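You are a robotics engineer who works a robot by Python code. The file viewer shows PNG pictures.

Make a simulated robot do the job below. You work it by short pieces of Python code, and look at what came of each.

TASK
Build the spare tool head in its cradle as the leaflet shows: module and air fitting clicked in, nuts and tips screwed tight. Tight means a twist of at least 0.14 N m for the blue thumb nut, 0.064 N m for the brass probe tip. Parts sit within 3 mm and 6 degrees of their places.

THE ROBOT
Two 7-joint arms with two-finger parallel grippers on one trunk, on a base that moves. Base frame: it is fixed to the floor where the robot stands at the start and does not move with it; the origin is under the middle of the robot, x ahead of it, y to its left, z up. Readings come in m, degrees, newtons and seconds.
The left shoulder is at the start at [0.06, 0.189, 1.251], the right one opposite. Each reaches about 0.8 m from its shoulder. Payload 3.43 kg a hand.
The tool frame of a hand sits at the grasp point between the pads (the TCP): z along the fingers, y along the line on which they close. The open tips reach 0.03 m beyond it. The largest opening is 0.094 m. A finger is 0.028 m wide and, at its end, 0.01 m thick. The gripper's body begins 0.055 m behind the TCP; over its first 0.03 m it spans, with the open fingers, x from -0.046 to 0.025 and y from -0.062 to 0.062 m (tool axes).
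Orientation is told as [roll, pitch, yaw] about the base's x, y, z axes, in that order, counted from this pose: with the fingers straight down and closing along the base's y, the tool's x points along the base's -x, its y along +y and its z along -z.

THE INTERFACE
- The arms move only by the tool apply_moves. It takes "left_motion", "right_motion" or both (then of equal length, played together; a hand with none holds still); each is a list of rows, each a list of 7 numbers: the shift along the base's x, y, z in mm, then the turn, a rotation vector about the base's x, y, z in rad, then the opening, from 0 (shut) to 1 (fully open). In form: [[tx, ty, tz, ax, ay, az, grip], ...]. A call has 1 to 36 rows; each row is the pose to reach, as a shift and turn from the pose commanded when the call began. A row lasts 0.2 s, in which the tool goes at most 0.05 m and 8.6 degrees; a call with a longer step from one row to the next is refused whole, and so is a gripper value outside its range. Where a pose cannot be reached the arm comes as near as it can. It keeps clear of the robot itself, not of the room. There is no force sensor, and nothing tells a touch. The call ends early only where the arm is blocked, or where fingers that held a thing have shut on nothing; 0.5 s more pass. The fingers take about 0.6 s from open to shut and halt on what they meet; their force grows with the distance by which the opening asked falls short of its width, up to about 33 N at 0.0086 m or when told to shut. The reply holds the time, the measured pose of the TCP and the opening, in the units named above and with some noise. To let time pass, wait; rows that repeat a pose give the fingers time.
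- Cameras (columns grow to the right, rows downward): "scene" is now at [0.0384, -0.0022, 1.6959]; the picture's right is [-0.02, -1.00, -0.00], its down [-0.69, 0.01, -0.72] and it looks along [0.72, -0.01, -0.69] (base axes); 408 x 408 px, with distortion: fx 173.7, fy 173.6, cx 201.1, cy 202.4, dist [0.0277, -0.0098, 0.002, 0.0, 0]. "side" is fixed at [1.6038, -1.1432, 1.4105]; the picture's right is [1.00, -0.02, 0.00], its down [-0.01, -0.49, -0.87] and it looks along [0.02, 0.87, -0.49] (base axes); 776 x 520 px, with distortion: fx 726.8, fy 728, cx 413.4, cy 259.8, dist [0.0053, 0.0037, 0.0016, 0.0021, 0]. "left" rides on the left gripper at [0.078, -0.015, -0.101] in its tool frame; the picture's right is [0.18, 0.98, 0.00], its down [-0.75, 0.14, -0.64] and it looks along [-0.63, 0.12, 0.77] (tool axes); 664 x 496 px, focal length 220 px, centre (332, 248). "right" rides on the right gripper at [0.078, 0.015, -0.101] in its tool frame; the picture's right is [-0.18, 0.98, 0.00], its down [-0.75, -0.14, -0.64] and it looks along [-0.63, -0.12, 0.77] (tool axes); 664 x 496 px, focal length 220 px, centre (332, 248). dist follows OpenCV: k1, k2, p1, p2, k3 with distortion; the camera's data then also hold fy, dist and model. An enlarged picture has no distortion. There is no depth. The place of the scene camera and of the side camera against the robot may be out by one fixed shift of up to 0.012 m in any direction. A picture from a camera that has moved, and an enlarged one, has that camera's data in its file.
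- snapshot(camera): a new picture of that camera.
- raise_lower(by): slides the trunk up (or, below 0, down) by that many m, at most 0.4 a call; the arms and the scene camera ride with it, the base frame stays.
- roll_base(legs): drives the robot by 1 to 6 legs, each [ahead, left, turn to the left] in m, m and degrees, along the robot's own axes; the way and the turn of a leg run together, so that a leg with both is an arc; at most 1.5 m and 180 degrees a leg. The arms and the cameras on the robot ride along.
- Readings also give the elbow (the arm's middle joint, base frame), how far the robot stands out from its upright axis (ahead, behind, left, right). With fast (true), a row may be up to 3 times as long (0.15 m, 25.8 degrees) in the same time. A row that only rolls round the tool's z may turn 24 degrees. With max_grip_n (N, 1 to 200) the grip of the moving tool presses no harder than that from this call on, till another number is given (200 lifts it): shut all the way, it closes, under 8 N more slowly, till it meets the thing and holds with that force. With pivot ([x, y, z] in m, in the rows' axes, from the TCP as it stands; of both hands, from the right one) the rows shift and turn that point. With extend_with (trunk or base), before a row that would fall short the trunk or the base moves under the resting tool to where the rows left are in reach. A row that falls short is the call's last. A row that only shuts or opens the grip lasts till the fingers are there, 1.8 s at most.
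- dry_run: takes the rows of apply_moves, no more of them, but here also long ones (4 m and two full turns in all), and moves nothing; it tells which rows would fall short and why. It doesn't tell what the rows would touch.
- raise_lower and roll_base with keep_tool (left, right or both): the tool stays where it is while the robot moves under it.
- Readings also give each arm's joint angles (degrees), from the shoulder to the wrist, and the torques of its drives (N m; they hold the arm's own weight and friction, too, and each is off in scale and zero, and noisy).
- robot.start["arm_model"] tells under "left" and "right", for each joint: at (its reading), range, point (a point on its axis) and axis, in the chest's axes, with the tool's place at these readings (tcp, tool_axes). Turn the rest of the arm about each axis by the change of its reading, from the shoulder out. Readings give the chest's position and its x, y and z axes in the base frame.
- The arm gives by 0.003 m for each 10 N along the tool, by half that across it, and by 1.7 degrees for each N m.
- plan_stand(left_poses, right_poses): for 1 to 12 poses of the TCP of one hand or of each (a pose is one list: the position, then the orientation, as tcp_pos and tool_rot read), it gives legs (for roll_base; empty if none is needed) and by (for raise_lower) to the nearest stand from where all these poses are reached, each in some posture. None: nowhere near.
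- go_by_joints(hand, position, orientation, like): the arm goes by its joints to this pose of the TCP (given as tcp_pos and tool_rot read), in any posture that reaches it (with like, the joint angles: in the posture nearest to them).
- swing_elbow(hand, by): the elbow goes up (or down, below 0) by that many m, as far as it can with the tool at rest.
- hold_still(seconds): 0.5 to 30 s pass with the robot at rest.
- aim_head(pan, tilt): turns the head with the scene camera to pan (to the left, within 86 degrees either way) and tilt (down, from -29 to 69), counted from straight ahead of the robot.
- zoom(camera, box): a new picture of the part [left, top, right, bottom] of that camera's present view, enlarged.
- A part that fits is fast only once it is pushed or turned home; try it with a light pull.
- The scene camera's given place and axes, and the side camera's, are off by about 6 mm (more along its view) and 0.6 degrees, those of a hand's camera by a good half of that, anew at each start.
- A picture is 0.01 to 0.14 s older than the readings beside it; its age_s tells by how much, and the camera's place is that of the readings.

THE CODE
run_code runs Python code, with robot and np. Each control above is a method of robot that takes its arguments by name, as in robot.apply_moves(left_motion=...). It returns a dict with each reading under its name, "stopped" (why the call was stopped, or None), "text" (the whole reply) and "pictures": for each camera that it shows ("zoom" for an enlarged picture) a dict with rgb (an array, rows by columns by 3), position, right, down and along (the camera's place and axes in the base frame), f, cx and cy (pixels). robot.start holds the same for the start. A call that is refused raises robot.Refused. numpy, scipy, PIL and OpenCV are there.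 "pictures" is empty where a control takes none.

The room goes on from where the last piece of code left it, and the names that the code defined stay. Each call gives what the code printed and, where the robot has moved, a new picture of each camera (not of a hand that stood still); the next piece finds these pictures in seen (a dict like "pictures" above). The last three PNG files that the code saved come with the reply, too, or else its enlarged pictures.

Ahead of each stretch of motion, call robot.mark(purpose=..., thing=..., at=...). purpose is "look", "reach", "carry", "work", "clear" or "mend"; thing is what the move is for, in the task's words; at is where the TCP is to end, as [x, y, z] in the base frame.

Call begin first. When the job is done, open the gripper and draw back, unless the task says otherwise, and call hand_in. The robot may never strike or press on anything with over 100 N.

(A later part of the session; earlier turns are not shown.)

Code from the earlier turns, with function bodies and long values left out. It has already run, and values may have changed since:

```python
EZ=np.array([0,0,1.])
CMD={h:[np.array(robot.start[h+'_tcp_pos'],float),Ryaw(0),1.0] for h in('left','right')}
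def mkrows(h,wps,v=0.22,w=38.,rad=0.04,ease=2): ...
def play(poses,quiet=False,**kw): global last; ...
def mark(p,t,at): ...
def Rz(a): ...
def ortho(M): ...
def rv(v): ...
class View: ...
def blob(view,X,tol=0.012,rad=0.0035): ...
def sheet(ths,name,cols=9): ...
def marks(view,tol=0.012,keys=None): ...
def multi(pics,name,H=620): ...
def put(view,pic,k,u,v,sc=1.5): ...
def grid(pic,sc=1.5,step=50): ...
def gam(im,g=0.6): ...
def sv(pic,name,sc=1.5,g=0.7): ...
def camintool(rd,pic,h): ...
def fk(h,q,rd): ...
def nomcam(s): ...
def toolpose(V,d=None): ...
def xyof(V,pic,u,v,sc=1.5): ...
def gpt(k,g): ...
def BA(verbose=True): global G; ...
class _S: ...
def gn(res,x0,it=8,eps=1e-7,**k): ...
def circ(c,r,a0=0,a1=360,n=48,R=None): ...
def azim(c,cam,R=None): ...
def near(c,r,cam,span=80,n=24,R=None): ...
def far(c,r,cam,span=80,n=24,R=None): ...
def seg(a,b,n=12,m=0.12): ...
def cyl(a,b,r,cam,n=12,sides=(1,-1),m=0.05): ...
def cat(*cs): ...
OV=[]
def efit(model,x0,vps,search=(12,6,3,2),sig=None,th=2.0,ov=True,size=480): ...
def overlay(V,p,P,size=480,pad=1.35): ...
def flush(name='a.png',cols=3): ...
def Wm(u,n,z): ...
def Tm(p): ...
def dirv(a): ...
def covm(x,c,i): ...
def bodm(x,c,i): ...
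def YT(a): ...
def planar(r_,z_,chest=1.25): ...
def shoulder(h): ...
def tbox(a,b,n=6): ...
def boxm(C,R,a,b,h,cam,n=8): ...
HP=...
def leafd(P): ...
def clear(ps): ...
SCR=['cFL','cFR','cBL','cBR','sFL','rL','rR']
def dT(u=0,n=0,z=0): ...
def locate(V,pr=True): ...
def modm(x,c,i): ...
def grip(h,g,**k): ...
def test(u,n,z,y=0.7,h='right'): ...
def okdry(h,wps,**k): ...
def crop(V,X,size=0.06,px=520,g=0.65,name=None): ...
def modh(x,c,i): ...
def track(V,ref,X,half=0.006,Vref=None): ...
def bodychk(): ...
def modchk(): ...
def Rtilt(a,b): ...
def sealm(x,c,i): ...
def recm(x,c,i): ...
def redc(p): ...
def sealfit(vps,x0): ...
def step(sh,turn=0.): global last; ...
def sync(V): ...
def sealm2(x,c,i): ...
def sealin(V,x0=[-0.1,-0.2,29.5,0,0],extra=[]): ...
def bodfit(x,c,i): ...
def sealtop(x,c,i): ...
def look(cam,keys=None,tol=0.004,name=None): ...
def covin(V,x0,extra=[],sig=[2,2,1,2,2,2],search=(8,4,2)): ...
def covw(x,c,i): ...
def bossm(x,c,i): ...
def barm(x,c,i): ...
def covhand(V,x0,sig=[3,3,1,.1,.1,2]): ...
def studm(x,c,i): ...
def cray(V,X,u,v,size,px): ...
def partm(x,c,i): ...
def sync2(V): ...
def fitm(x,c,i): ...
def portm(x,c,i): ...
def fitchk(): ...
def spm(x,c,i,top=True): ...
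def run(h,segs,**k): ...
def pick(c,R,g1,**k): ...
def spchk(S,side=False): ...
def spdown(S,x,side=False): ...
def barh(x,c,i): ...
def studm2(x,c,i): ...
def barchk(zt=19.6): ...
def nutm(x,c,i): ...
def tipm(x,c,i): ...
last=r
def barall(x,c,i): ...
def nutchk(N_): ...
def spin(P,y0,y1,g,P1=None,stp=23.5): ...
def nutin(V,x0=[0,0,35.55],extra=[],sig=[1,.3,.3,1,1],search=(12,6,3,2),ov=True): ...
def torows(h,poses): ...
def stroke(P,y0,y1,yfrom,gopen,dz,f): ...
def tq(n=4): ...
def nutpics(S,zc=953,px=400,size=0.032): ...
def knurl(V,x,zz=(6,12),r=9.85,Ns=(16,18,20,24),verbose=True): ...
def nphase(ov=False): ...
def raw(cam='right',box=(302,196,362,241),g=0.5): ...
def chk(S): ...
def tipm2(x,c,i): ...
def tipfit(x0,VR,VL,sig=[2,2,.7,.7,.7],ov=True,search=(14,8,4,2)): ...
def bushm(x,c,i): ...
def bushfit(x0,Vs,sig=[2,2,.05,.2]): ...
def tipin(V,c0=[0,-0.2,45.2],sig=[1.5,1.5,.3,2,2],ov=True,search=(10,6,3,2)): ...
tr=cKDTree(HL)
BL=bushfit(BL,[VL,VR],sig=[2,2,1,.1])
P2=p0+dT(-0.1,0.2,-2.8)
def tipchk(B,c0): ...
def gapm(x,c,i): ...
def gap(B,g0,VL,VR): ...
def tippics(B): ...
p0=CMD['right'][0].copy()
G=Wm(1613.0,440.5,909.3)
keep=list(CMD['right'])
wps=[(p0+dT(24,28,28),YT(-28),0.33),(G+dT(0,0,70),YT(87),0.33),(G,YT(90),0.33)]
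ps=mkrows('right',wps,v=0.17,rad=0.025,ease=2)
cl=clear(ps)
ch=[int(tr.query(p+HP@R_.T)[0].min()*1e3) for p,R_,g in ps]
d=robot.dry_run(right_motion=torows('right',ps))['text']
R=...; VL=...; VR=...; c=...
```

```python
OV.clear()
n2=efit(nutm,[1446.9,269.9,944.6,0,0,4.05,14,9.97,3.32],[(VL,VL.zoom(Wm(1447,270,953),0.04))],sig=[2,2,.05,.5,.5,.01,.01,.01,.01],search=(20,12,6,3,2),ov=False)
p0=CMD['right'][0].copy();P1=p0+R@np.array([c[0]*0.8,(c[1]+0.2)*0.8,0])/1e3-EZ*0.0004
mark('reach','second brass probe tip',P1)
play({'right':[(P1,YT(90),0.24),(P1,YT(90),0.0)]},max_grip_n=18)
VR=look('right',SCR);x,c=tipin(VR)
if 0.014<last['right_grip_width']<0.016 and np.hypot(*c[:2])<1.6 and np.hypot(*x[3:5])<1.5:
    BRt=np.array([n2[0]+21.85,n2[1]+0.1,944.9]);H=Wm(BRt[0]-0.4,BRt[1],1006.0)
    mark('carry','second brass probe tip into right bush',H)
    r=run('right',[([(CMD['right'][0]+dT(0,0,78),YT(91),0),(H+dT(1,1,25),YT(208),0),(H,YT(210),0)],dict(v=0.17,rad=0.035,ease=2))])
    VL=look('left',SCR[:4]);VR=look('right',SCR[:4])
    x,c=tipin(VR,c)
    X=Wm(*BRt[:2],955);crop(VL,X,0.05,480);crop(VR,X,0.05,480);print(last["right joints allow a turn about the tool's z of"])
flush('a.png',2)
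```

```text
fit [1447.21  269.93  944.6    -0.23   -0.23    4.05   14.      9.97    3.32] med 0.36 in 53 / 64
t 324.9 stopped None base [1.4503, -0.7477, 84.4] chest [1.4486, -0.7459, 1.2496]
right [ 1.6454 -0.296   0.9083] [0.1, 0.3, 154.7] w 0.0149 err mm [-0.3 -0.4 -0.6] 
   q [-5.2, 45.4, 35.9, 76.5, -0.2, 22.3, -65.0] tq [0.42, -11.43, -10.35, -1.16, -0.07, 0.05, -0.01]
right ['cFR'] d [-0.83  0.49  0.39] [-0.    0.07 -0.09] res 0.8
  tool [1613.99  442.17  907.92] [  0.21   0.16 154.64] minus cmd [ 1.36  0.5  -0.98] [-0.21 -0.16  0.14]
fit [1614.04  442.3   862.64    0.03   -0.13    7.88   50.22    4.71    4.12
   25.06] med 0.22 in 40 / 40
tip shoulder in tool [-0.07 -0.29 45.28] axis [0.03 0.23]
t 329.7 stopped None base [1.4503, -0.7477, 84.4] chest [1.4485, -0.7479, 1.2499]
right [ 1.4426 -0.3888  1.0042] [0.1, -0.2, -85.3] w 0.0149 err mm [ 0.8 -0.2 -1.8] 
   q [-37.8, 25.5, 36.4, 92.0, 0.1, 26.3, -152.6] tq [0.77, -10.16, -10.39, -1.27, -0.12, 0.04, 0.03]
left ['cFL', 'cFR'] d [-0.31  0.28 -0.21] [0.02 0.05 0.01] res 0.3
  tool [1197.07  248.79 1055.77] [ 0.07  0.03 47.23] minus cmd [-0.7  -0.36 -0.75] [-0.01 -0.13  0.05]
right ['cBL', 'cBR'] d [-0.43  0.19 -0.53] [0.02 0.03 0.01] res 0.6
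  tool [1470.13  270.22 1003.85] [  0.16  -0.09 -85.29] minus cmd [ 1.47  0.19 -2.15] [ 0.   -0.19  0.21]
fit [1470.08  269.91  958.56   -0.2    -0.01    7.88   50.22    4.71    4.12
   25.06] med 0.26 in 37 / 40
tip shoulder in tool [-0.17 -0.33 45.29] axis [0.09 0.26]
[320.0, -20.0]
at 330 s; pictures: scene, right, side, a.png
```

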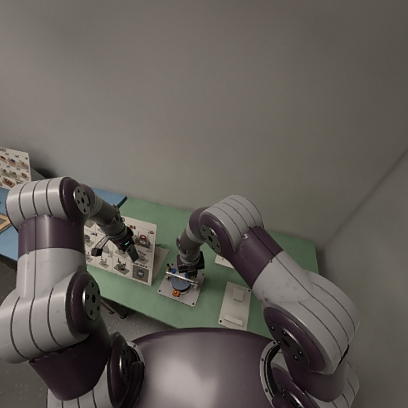

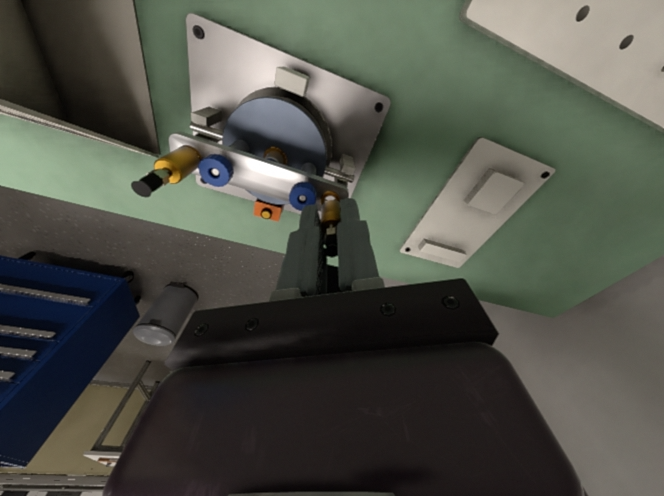

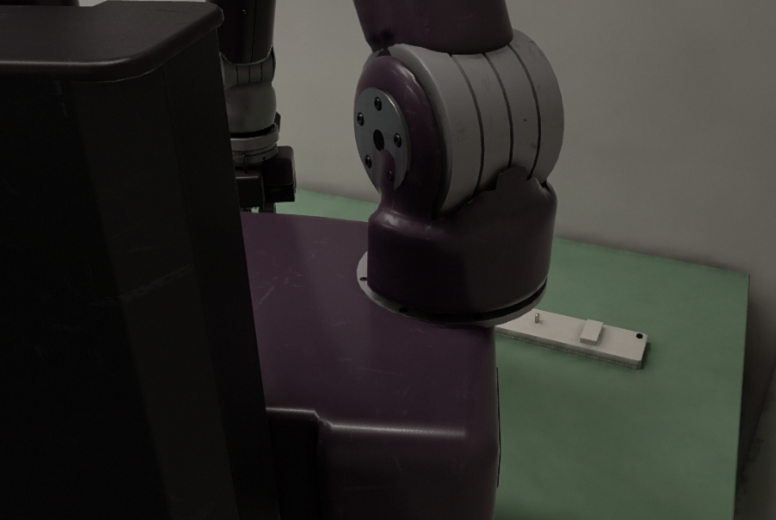

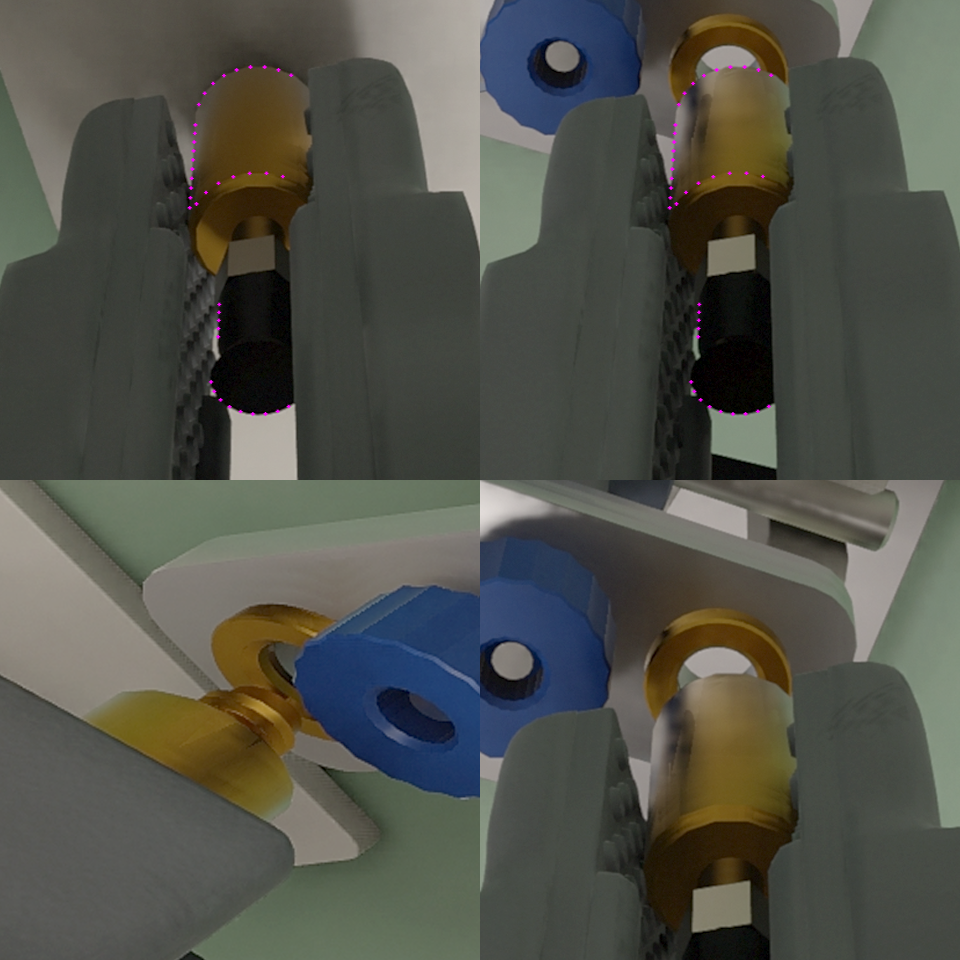

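```python
OV.clear()
bn=lambda x,c_,i:near(Wm(*x[:3]),7.85e-3,c_,85,24)
BRf=efit(bn,BRt,[(VR,VR.zoom(Wm(*BRt),0.035))],sig=[2,2,.01],search=(10,6,3,2))
d=BRf[:2]-x[:2];print(BRt,d)
assert np.hypot(*d)<2.0 and np.hypot(*(BRf-BRt)[:2])<0.9
p0=CMD['right'][0].copy();P1=p0+dT(0.85*d[0],0.85*d[1],-1.5);P2=p0+dT(0.85*d[0],0.85*d[1],-8.9)
mark('carry','second brass probe tip into right bush',P2)
r=play({'right':[(P1+(P2-P1)*s,YT(210),0) for s in (0,0.35,0.72,1)]})
x,c,VR,VL=tipchk(BRf,c);flush('a.png',2)
```

```text
fit [1468.62  268.95  944.9 ] med 0.96 in 10 / 24
[1469.0551  270.0251  944.9   ] [-1.4543 -0.958 ]
Traceback (most recent call last):
  File "code145", line 6, in <module>
    assert np.hypot(*d)<2.0 and np.hypot(*(BRf-BRt)[:2])<0.9
           ^^^^^^^^^^^^^^^^^^^^^^^^^^^^^^^^^^^^^^^^^^^^^^^^^
AssertionError
at 330 s; pictures: 1794_zoom.png
```

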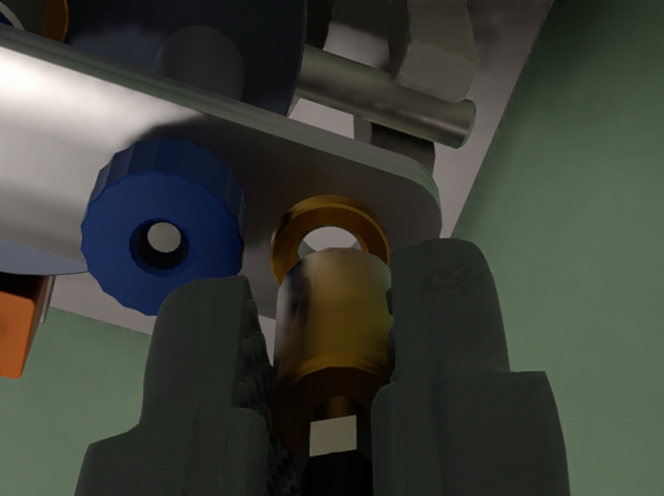

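```python
OV.clear()
BRf=efit(bn,BRt,[(VR,VR.zoom(Wm(*BRt),0.035))],sig=[2,2,.01],search=(4,3,2),th=1.0)
n2r=efit(nutm,n2,[(VR,VR.zoom(Wm(1447,270,953),0.04))],sig=[2,2,.05,.3,.3,.01,.01,.01,.01],search=(8,5,3,2))
print(BRf[:2]-x[:2],n2r[:2]+[21.85,0.1]-x[:2]);flush('a.png',2)
```

```text
fit [1468.76  269.82  944.9 ] med 0.19 in 21 / 24
fit [1446.94  269.82  944.59   -0.25   -0.23    4.05   14.      9.97    3.32] med 0.5 in 46 / 64
[-1.3194 -0.0844] [-1.2882  0.0075]
at 330 s; pictures: a.png
```

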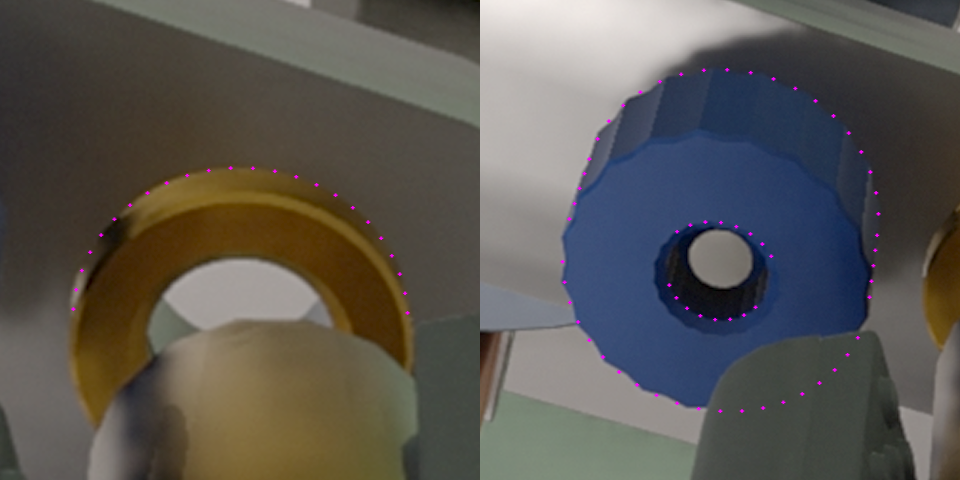

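```python
OV.clear();d=np.array([-1.3,-0.04])
p0=CMD['right'][0].copy();P1=p0+dT(0.9*d[0],0.9*d[1],-1.5);P2=p0+dT(0.9*d[0],0.9*d[1],-9.0)
mark('carry','second brass probe tip into right bush',P2)
r=play({'right':[(P1+(P2-P1)*s,YT(210),0) for s in (0,0.35,0.72,1)]})
x,c,VR,VL=tipchk(BRf,c);flush('a.png',3)
```

```text
t 330.9 stopped None base [1.4503, -0.7477, 84.4] chest [1.4492, -0.7467, 1.251]
right [ 1.4425 -0.388   0.9966] [0.2, -0.5, -85.4] w 0.0149 err mm [ 1.7  0.1 -0.4] 
   q [-37.9, 27.1, 36.5, 90.9, 0.2, 25.9, -152.6] tq [1.4, -9.36, -10.45, -1.88, -0.21, -0.84, 0.0]
left ['cFL', 'cFR'] d [-0.24  0.14 -0.19] [ 0.01  0.04 -0.  ] res 0.3
  tool [1197.58  248.62 1055.97] [ 0.07  0.05 47.22] minus cmd [-0.19 -0.53 -0.56] [-0.02 -0.12  0.04]
right ['cBL', 'cBR'] d [-0.46 -0.26 -0.54] [-0.02  0.03 -0.  ] res 0.7
  tool [1469.03  269.99  995.97] [  0.17  -0.4  -85.31] minus cmd [ 1.54 -0.   -1.03] [-0.26 -0.35  0.19]
fit [1469.02  269.52  950.41    0.09    0.26    7.88   50.22    4.71    4.12
   25.06] med 0.26 in 38 / 40
tip shoulder in tool [-0.08 -0.38 45.56] axis [-0.61  0.35]
at 331 s; pictures: scene, right, side, a.png
```

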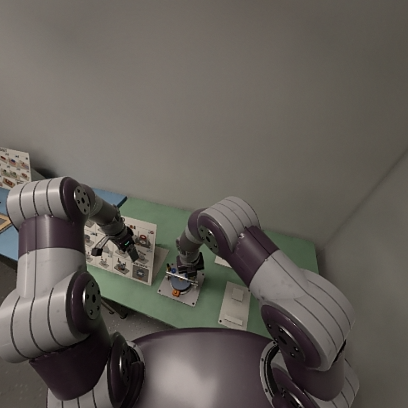

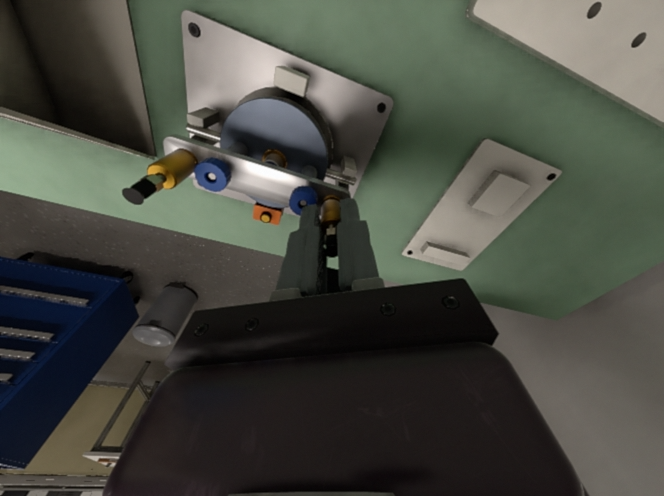

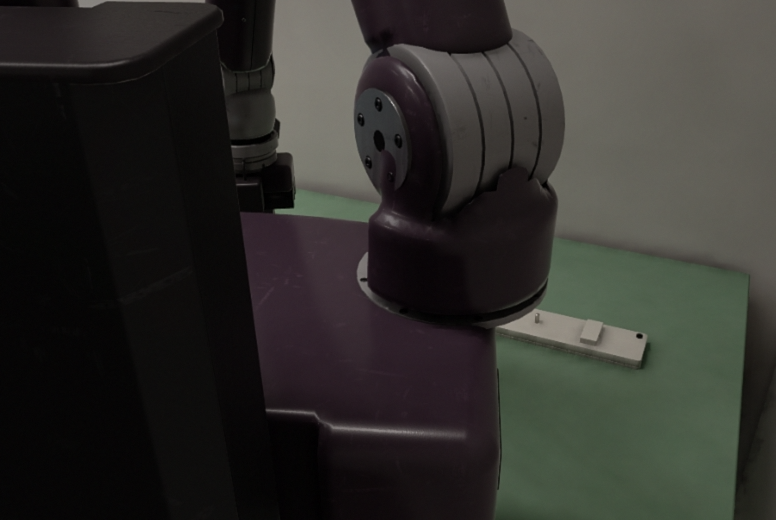

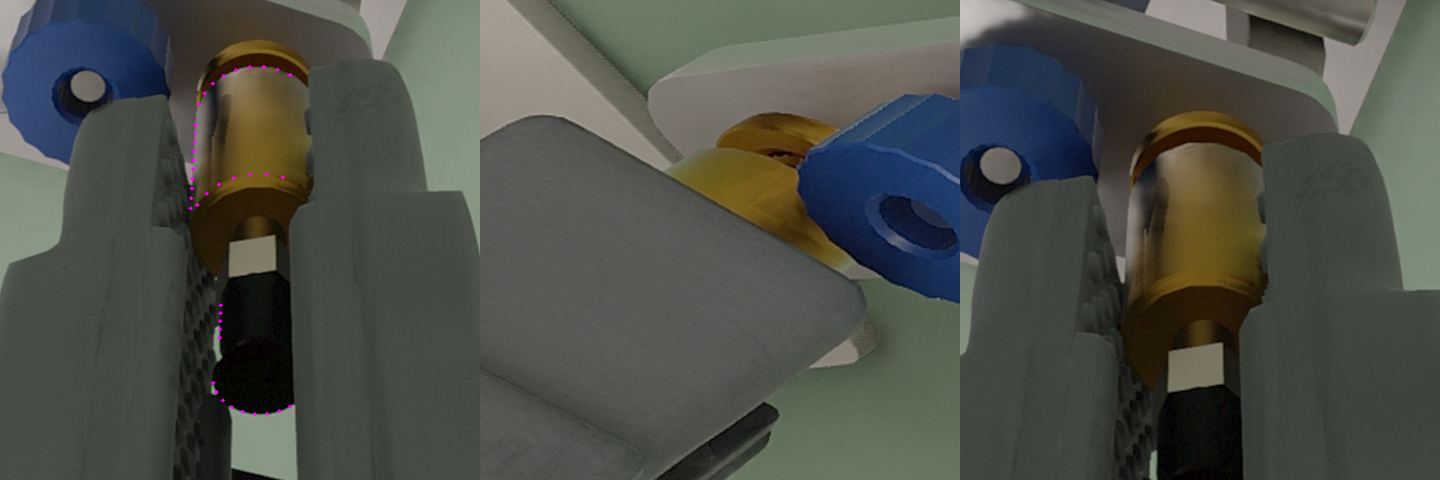

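```python
OV.clear();p0=CMD['right'][0].copy()
mark('work','screw brass probe tip into right bush',p0+dT(0.5,0,-1.2))
r=run('right',[spin(p0+dT(0,0,-0.2),210,-90,0.0,p0+dT(0.5,0,-1.2))])
x,c,VR,VL=tipchk(BRf,c);flush('a.png',3)
```

```text
t 333.8 stopped None base [1.4503, -0.7477, 84.4] chest [1.4478, -0.746, 1.251]
right [ 1.4425 -0.3882  0.9957] [-0.1, -0.1, -25.6] w 0.0149 err mm [ 1.3  0.1 -0.1] 
   q [-37.9, 26.9, 36.7, 91.3, 0.0, 25.1, 147.8] tq [1.61, -10.64, -11.31, -1.89, -0.5, -0.51, 0.04]
left ['cFL', 'cFR'] d [-0.29  0.21 -0.21] [0.02 0.05 0.  ] res 0.3
  tool [1197.1   248.71 1055.87] [ 0.06  0.03 47.23] minus cmd [-0.66 -0.43 -0.65] [-0.01 -0.14  0.05]
right ['cFR', 'cBR'] d [-0.46  0.66  0.09] [0.04 0.03 0.05] res 0.6
  tool [1469.24  270.33  994.77] [ -0.08  -0.11 -25.63] minus cmd [ 1.25  0.34 -1.03] [-0.08 -0.11 -0.13]
fit [1469.33  269.99  949.56   -0.15    0.21    7.88   50.22    4.71    4.12
   25.06] med 0.25 in 35 / 40
tip shoulder in tool [-0.   -0.28 45.21] axis [-0.32  0.07]
at 334 s; pictures: scene, right, side, a.png
```

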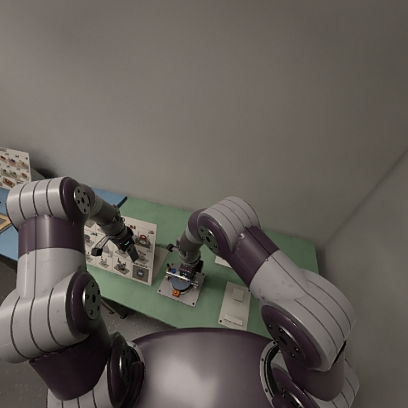

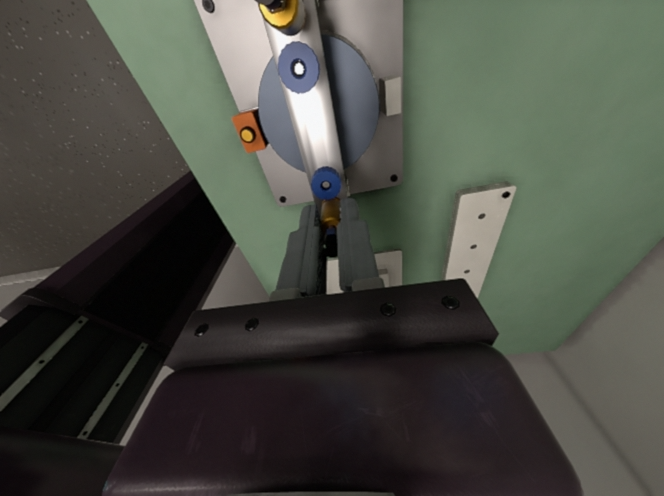

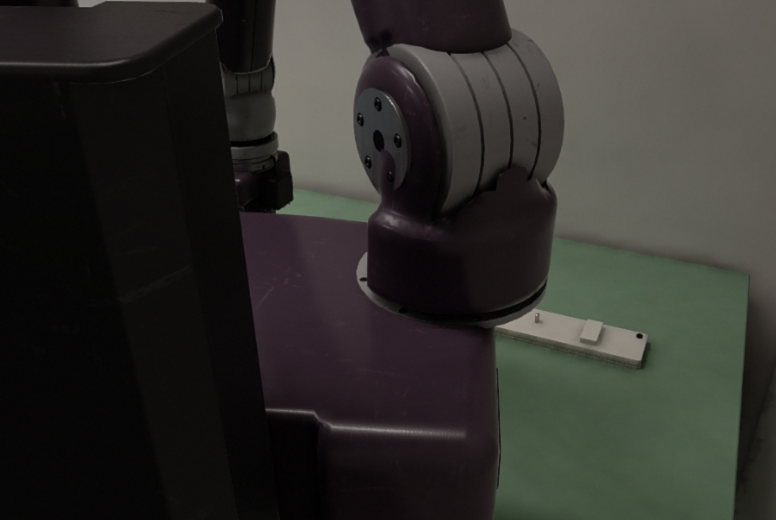

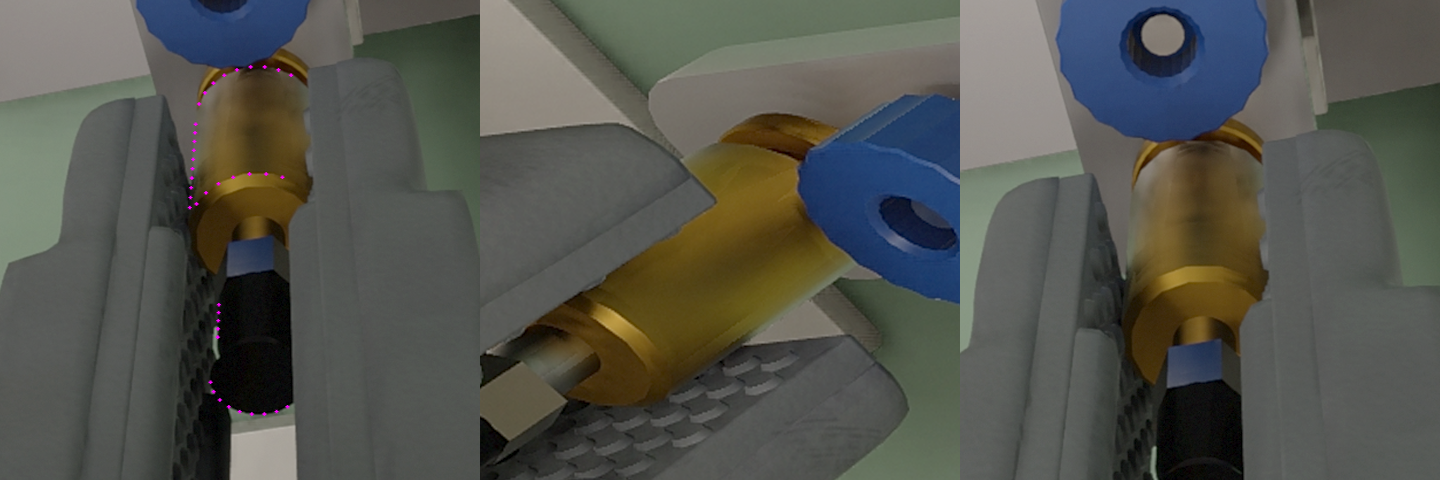

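```python
OV.clear()
mark('work','screw brass probe tip into right bush',CMD['right'][0]+dT(0,0,-1.5))
for i in range(2):
    p0=CMD['right'][0].copy()
    r=stroke(p0+dT(0,0,0.6 if i==0 else float(np.clip(44.9-c[2],-0.4,0.8))*0.7),210,-90,-90,0.25,1.0,18)
    if r['stopped']:break
    x,c,VR,VL=tipchk(BRf,[0,-0.3,c[2]])
    if np.hypot(*c[:2])>1.8 or Tm(toolpose(VR)[0])[2]<991.5:break
flush('a.png',3)
```

```text
t 341.3 stopped None base [1.4503, -0.7477, 84.4] chest [1.4473, -0.7458, 1.251]
right [ 1.4423 -0.3877  0.9954] [-0.4, 0.0, -25.5] w 0.0149 err mm [ 1.1  0.6 -0. ] 
   q [-37.7, 27.3, 36.1, 91.7, 0.6, 25.0, 147.2] tq [2.68, -10.56, -10.86, -1.42, -0.53, -0.33, 0.0]
left ['cFL', 'cFR'] d [-0.25  0.21 -0.19] [0.02 0.04 0.  ] res 0.3
  tool [1196.79  248.65 1055.7 ] [ 0.04  0.02 47.23] minus cmd [-0.98 -0.5  -0.83] [-0.01 -0.16  0.05]
right ['cFR', 'cBR'] d [-0.13 -0.01 -0.17] [-0.02  0.02  0.05] res 0.8
  tool [1468.77  270.44  994.83] [ -0.21   0.04 -25.7 ] minus cmd [ 0.78  0.45 -0.57] [-0.21  0.04 -0.2 ]
fit [1469.17  270.15  949.41   -0.21   -0.1     7.88   50.22    4.71    4.12
   25.06] med 0.26 in 38 / 40
tip shoulder in tool [-0.44 -0.12 45.42] axis [ 0.14 -0.  ]
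t 348.4 stopped None base [1.4503, -0.7477, 84.4] chest [1.4473, -0.7461, 1.251]
right [ 1.4409 -0.3892  0.9941] [-0.4, 0.0, -25.6] w 0.0149 err mm [-0.3 -0.9 -0. ] 
   q [-37.7, 27.6, 36.1, 91.6, 0.7, 24.8, 147.1] tq [3.11, -9.61, -10.0, -1.3, -0.55, -0.29, 0.0]
left ['cFL', 'cFR'] d [-0.3   0.19 -0.21] [0.02 0.05 0.  ] res 0.3
  tool [1196.93  248.61 1055.77] [ 0.05  0.02 47.23] minus cmd [-0.84 -0.53 -0.75] [-0.01 -0.15  0.05]
right ['cFR', 'cBR'] d [ 0.31  0.69 -0.24] [ 0.07 -0.02  0.  ] res 0.6
  tool [1468.66  270.36  993.62] [ -0.23   0.07 -25.65] minus cmd [ 0.67  0.37 -0.5 ] [-0.23  0.07 -0.15]
fit [1469.19  269.97  948.21   -0.24    0.06    7.88   50.22    4.71    4.12
   25.06] med 0.24 in 34 / 40
tip shoulder in tool [-0.59 -0.21 45.41] axis [0.01 0.  ]
at 348 s; pictures: scene, side, a.png
```

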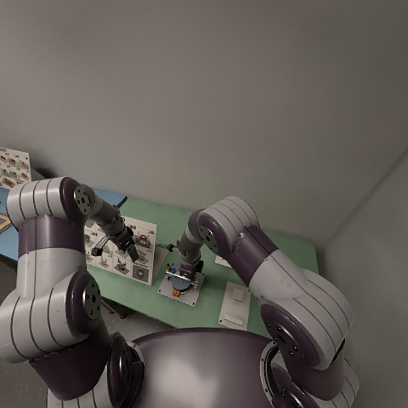

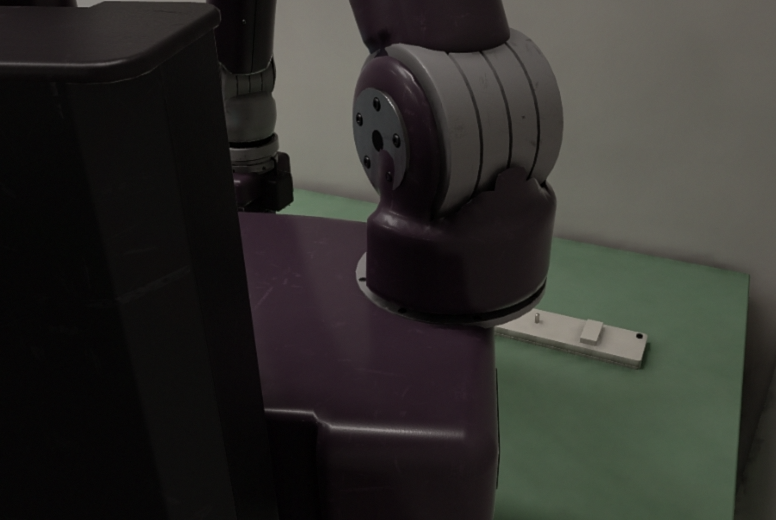

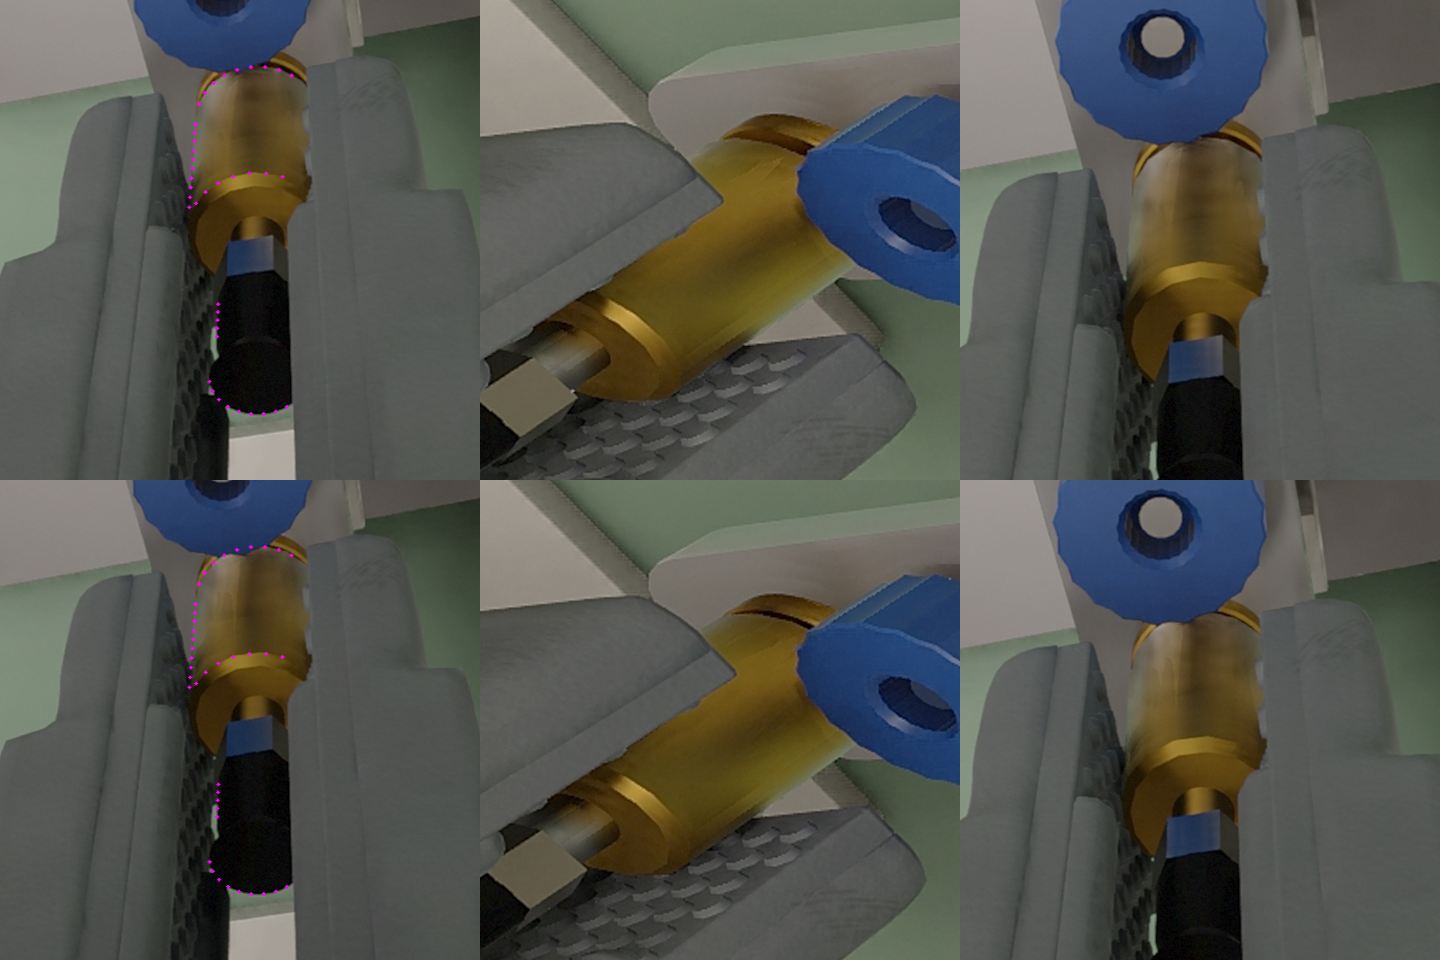

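```python
OV.clear()
mark('work','tighten brass probe tip in right bush',CMD['right'][0]+dT(0,0,-0.7))
p0=CMD['right'][0].copy()
r=stroke(p0,180,-78,-90,0.25,0.7,26)
VL,VR=tippics(BRf)
if not r['stopped']:
    r=play({'right':spin(CMD['right'][0].copy(),-78,-90,0.0)})
    VL,VR=tippics(BRf);x,c=tipin(VR,[0,-0.3,c[2]],sig=[1.5,1.5,1,.5,.5],ov=False)
flush('a.png',3)
```

```text
t 355.0 stopped None base [1.4503, -0.7477, 84.4] chest [1.4483, -0.746, 1.251]
right [ 1.4418 -0.3892  0.9938] [-0.1, -0.6, -13.5] w 0.0143 err mm [ 0.6 -0.9  0.4] 
   q [-38.1, 27.9, 35.8, 91.6, -0.6, 25.0, 136.4] tq [0.5, -10.94, -11.65, -2.19, -0.03, -0.83, 0.03]
left ['cFL', 'cFR'] d [-0.32  0.19 -0.22] [0.02 0.05 0.  ] res 0.3
  tool [1197.28  248.89 1055.83] [ 0.07  0.05 47.23] minus cmd [-0.49 -0.26 -0.69] [-0.03 -0.13  0.05]
right ['cFR', 'cBR'] d [ 0.21  0.91 -0.27] [ 0.07 -0.01  0.05] res 0.7
  tool [1469.35  270.08  992.85] [ -0.03  -0.38 -13.44] minus cmd [ 1.36  0.09 -0.57] [ 0.05 -0.37  0.06]
t 355.5 stopped None base [1.4503, -0.7477, 84.4] chest [1.4478, -0.746, 1.251]
right [ 1.442  -0.3892  0.9938] [-0.3, -0.4, -25.7] w 0.015 err mm [ 0.8 -0.9  0.4] 
   q [-37.8, 27.9, 35.8, 91.6, 0.3, 25.1, 147.6] tq [1.51, -10.37, -11.63, -2.12, -0.32, -0.57, 0.08]
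left ['cFL', 'cFR'] d [-0.28  0.26 -0.21] [0.02 0.05 0.01] res 0.3
  tool [1196.98  248.6  1055.77] [ 0.06  0.02 47.23] minus cmd [-0.79 -0.55 -0.75] [-0.01 -0.15  0.06]
right ['cFR', 'cBR'] d [0.15 0.35 0.11] [ 0.03 -0.02  0.01] res 0.2
  tool [1469.64  270.34  992.59] [ -0.27  -0.23 -25.75] minus cmd [ 1.66  0.35 -0.83] [-0.27 -0.23 -0.25]
fit [1469.11  269.97  947.38   -0.15    0.      7.88   50.22    4.71    4.12
   25.06] med 0.47 in 29 / 40
tip shoulder in tool [ 0.72 -0.16 45.21] axis [-0.23 -0.12]
at 356 s; pictures: scene, side, a.png
```

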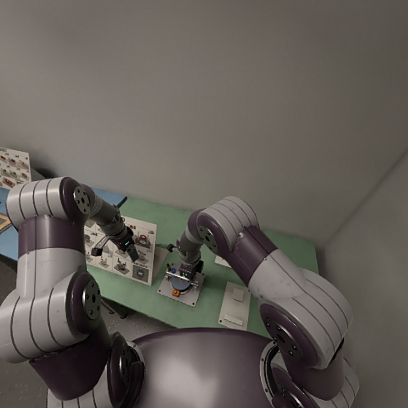

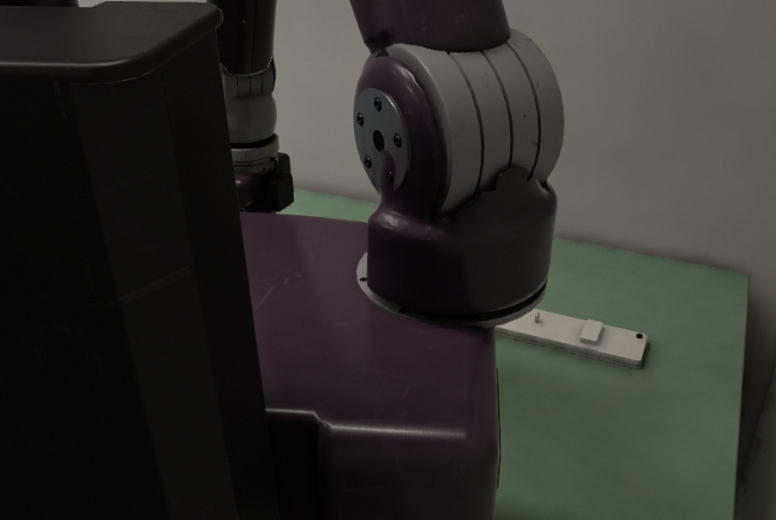

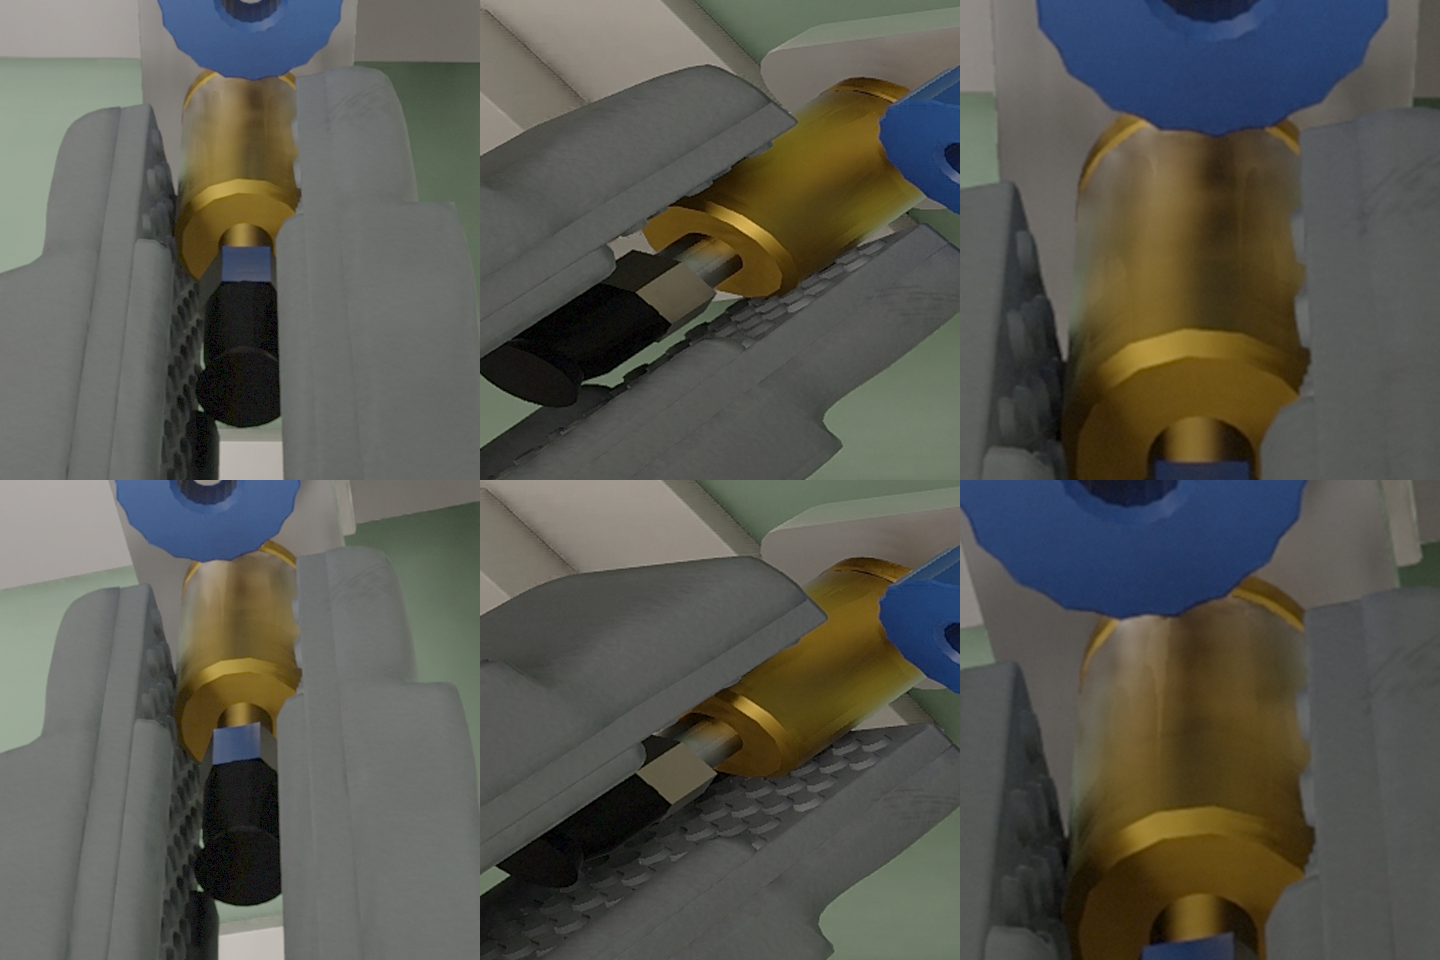

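```python
OV.clear();p0=CMD['right'][0].copy();E=Wm(1560,255,1075)
mark('clear','finished tool head',E)
r=run('right',[[(p0,YT(-90),0.36)],([(p0+dT(22,-4,30),None,0.6),(E,None,0.85)],dict(v=0.17,rad=0.02,ease=2))],max_grip_n=200)
VL=look('left',SCR[:4]);VR=look('right',SCR[:4]+['rL']);VS=look('scene',SCR)
X=Wm(1417,262,930)
crop(VL,X,0.2,900);crop(VS,X,0.2,900);flush('a.png',2)
for t in ([1364,269.2,947.4],[1469,270,947.4]):
    XX=Wm(*t)+EZ*0.024
    efit(tipm2,[*t,0,0,7.88,50.22,4.71,4.12,25.06],[(V,V.zoom(XX,0.07)) for V in (VL,VS)],sig=[2,2,1,1,1,.01,.01,.01,.01,.01],search=(6,4,2))
for t in ([1385.1,269.3,944.6],[1447.1,269.9,944.6]):
    XX=Wm(*t)+EZ*0.008
    efit(nutm,[*t,0,0,4.05,14,9.97,3.32],[(V,V.zoom(XX,0.045)) for V in (VL,VS)],sig=[2,2,1,1,1,.01,.01,.01,.01],search=(6,4,2))
flush('b.png',4)
```

```text
t 357.6 stopped None base [1.4503, -0.7477, 84.4] chest [1.4484, -0.7465, 1.2509]
right [ 1.5193 -0.4413  1.0755] [0.1, -0.1, -25.6] w 0.0799 err mm [1.5 0.1 0.5] 
   q [-30.7, 4.1, 36.5, 113.1, -0.3, 26.1, 140.8] tq [-0.05, -6.9, -9.51, -1.39, -0.19, 0.06, 0.03]
left ['cFL', 'cFR'] d [-0.27  0.18 -0.21] [0.02 0.05 0.  ] res 0.3
  tool [1197.27  249.25 1055.72] [ 0.05  0.06 47.23] minus cmd [-0.49  0.1  -0.8 ] [-0.05 -0.14  0.05]
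right ['cFR', 'cBR', 'rL'] d [ 0.13  0.92 -0.31] [ 0.1  -0.01 -0.04] res 0.8
  tool [1560.98  256.4  1073.47] [  0.18  -0.02 -25.49] minus cmd [ 0.98  1.4  -1.53] [ 0.18 -0.02  0.01]
scene ['cFL', 'cFR', 'cBL', 'sFL', 'sBR'] d [-0.02 -0.17 -0.07] [-0.06 -0.01  0.02] res 0.6
fit [1363.91  269.37  947.57    0.07   -0.38    7.88   50.22    4.71    4.12
   25.06] med 0.4 in 99 / 128
fit [1468.56  270.37  947.47   -0.1     0.36    7.88   50.22    4.71    4.12
   25.06] med 0.29 in 101 / 128
fit [1384.81  269.57  944.61   -0.6    -0.79    4.05   14.      9.97    3.32] med 0.23 in 99 / 128
fit [1446.77  270.3   944.69   -0.4    -0.46    4.05   14.      9.97    3.32] med 0.24 in 112 / 128
at 358 s; pictures: scene, right, side, a.png, b.png
```

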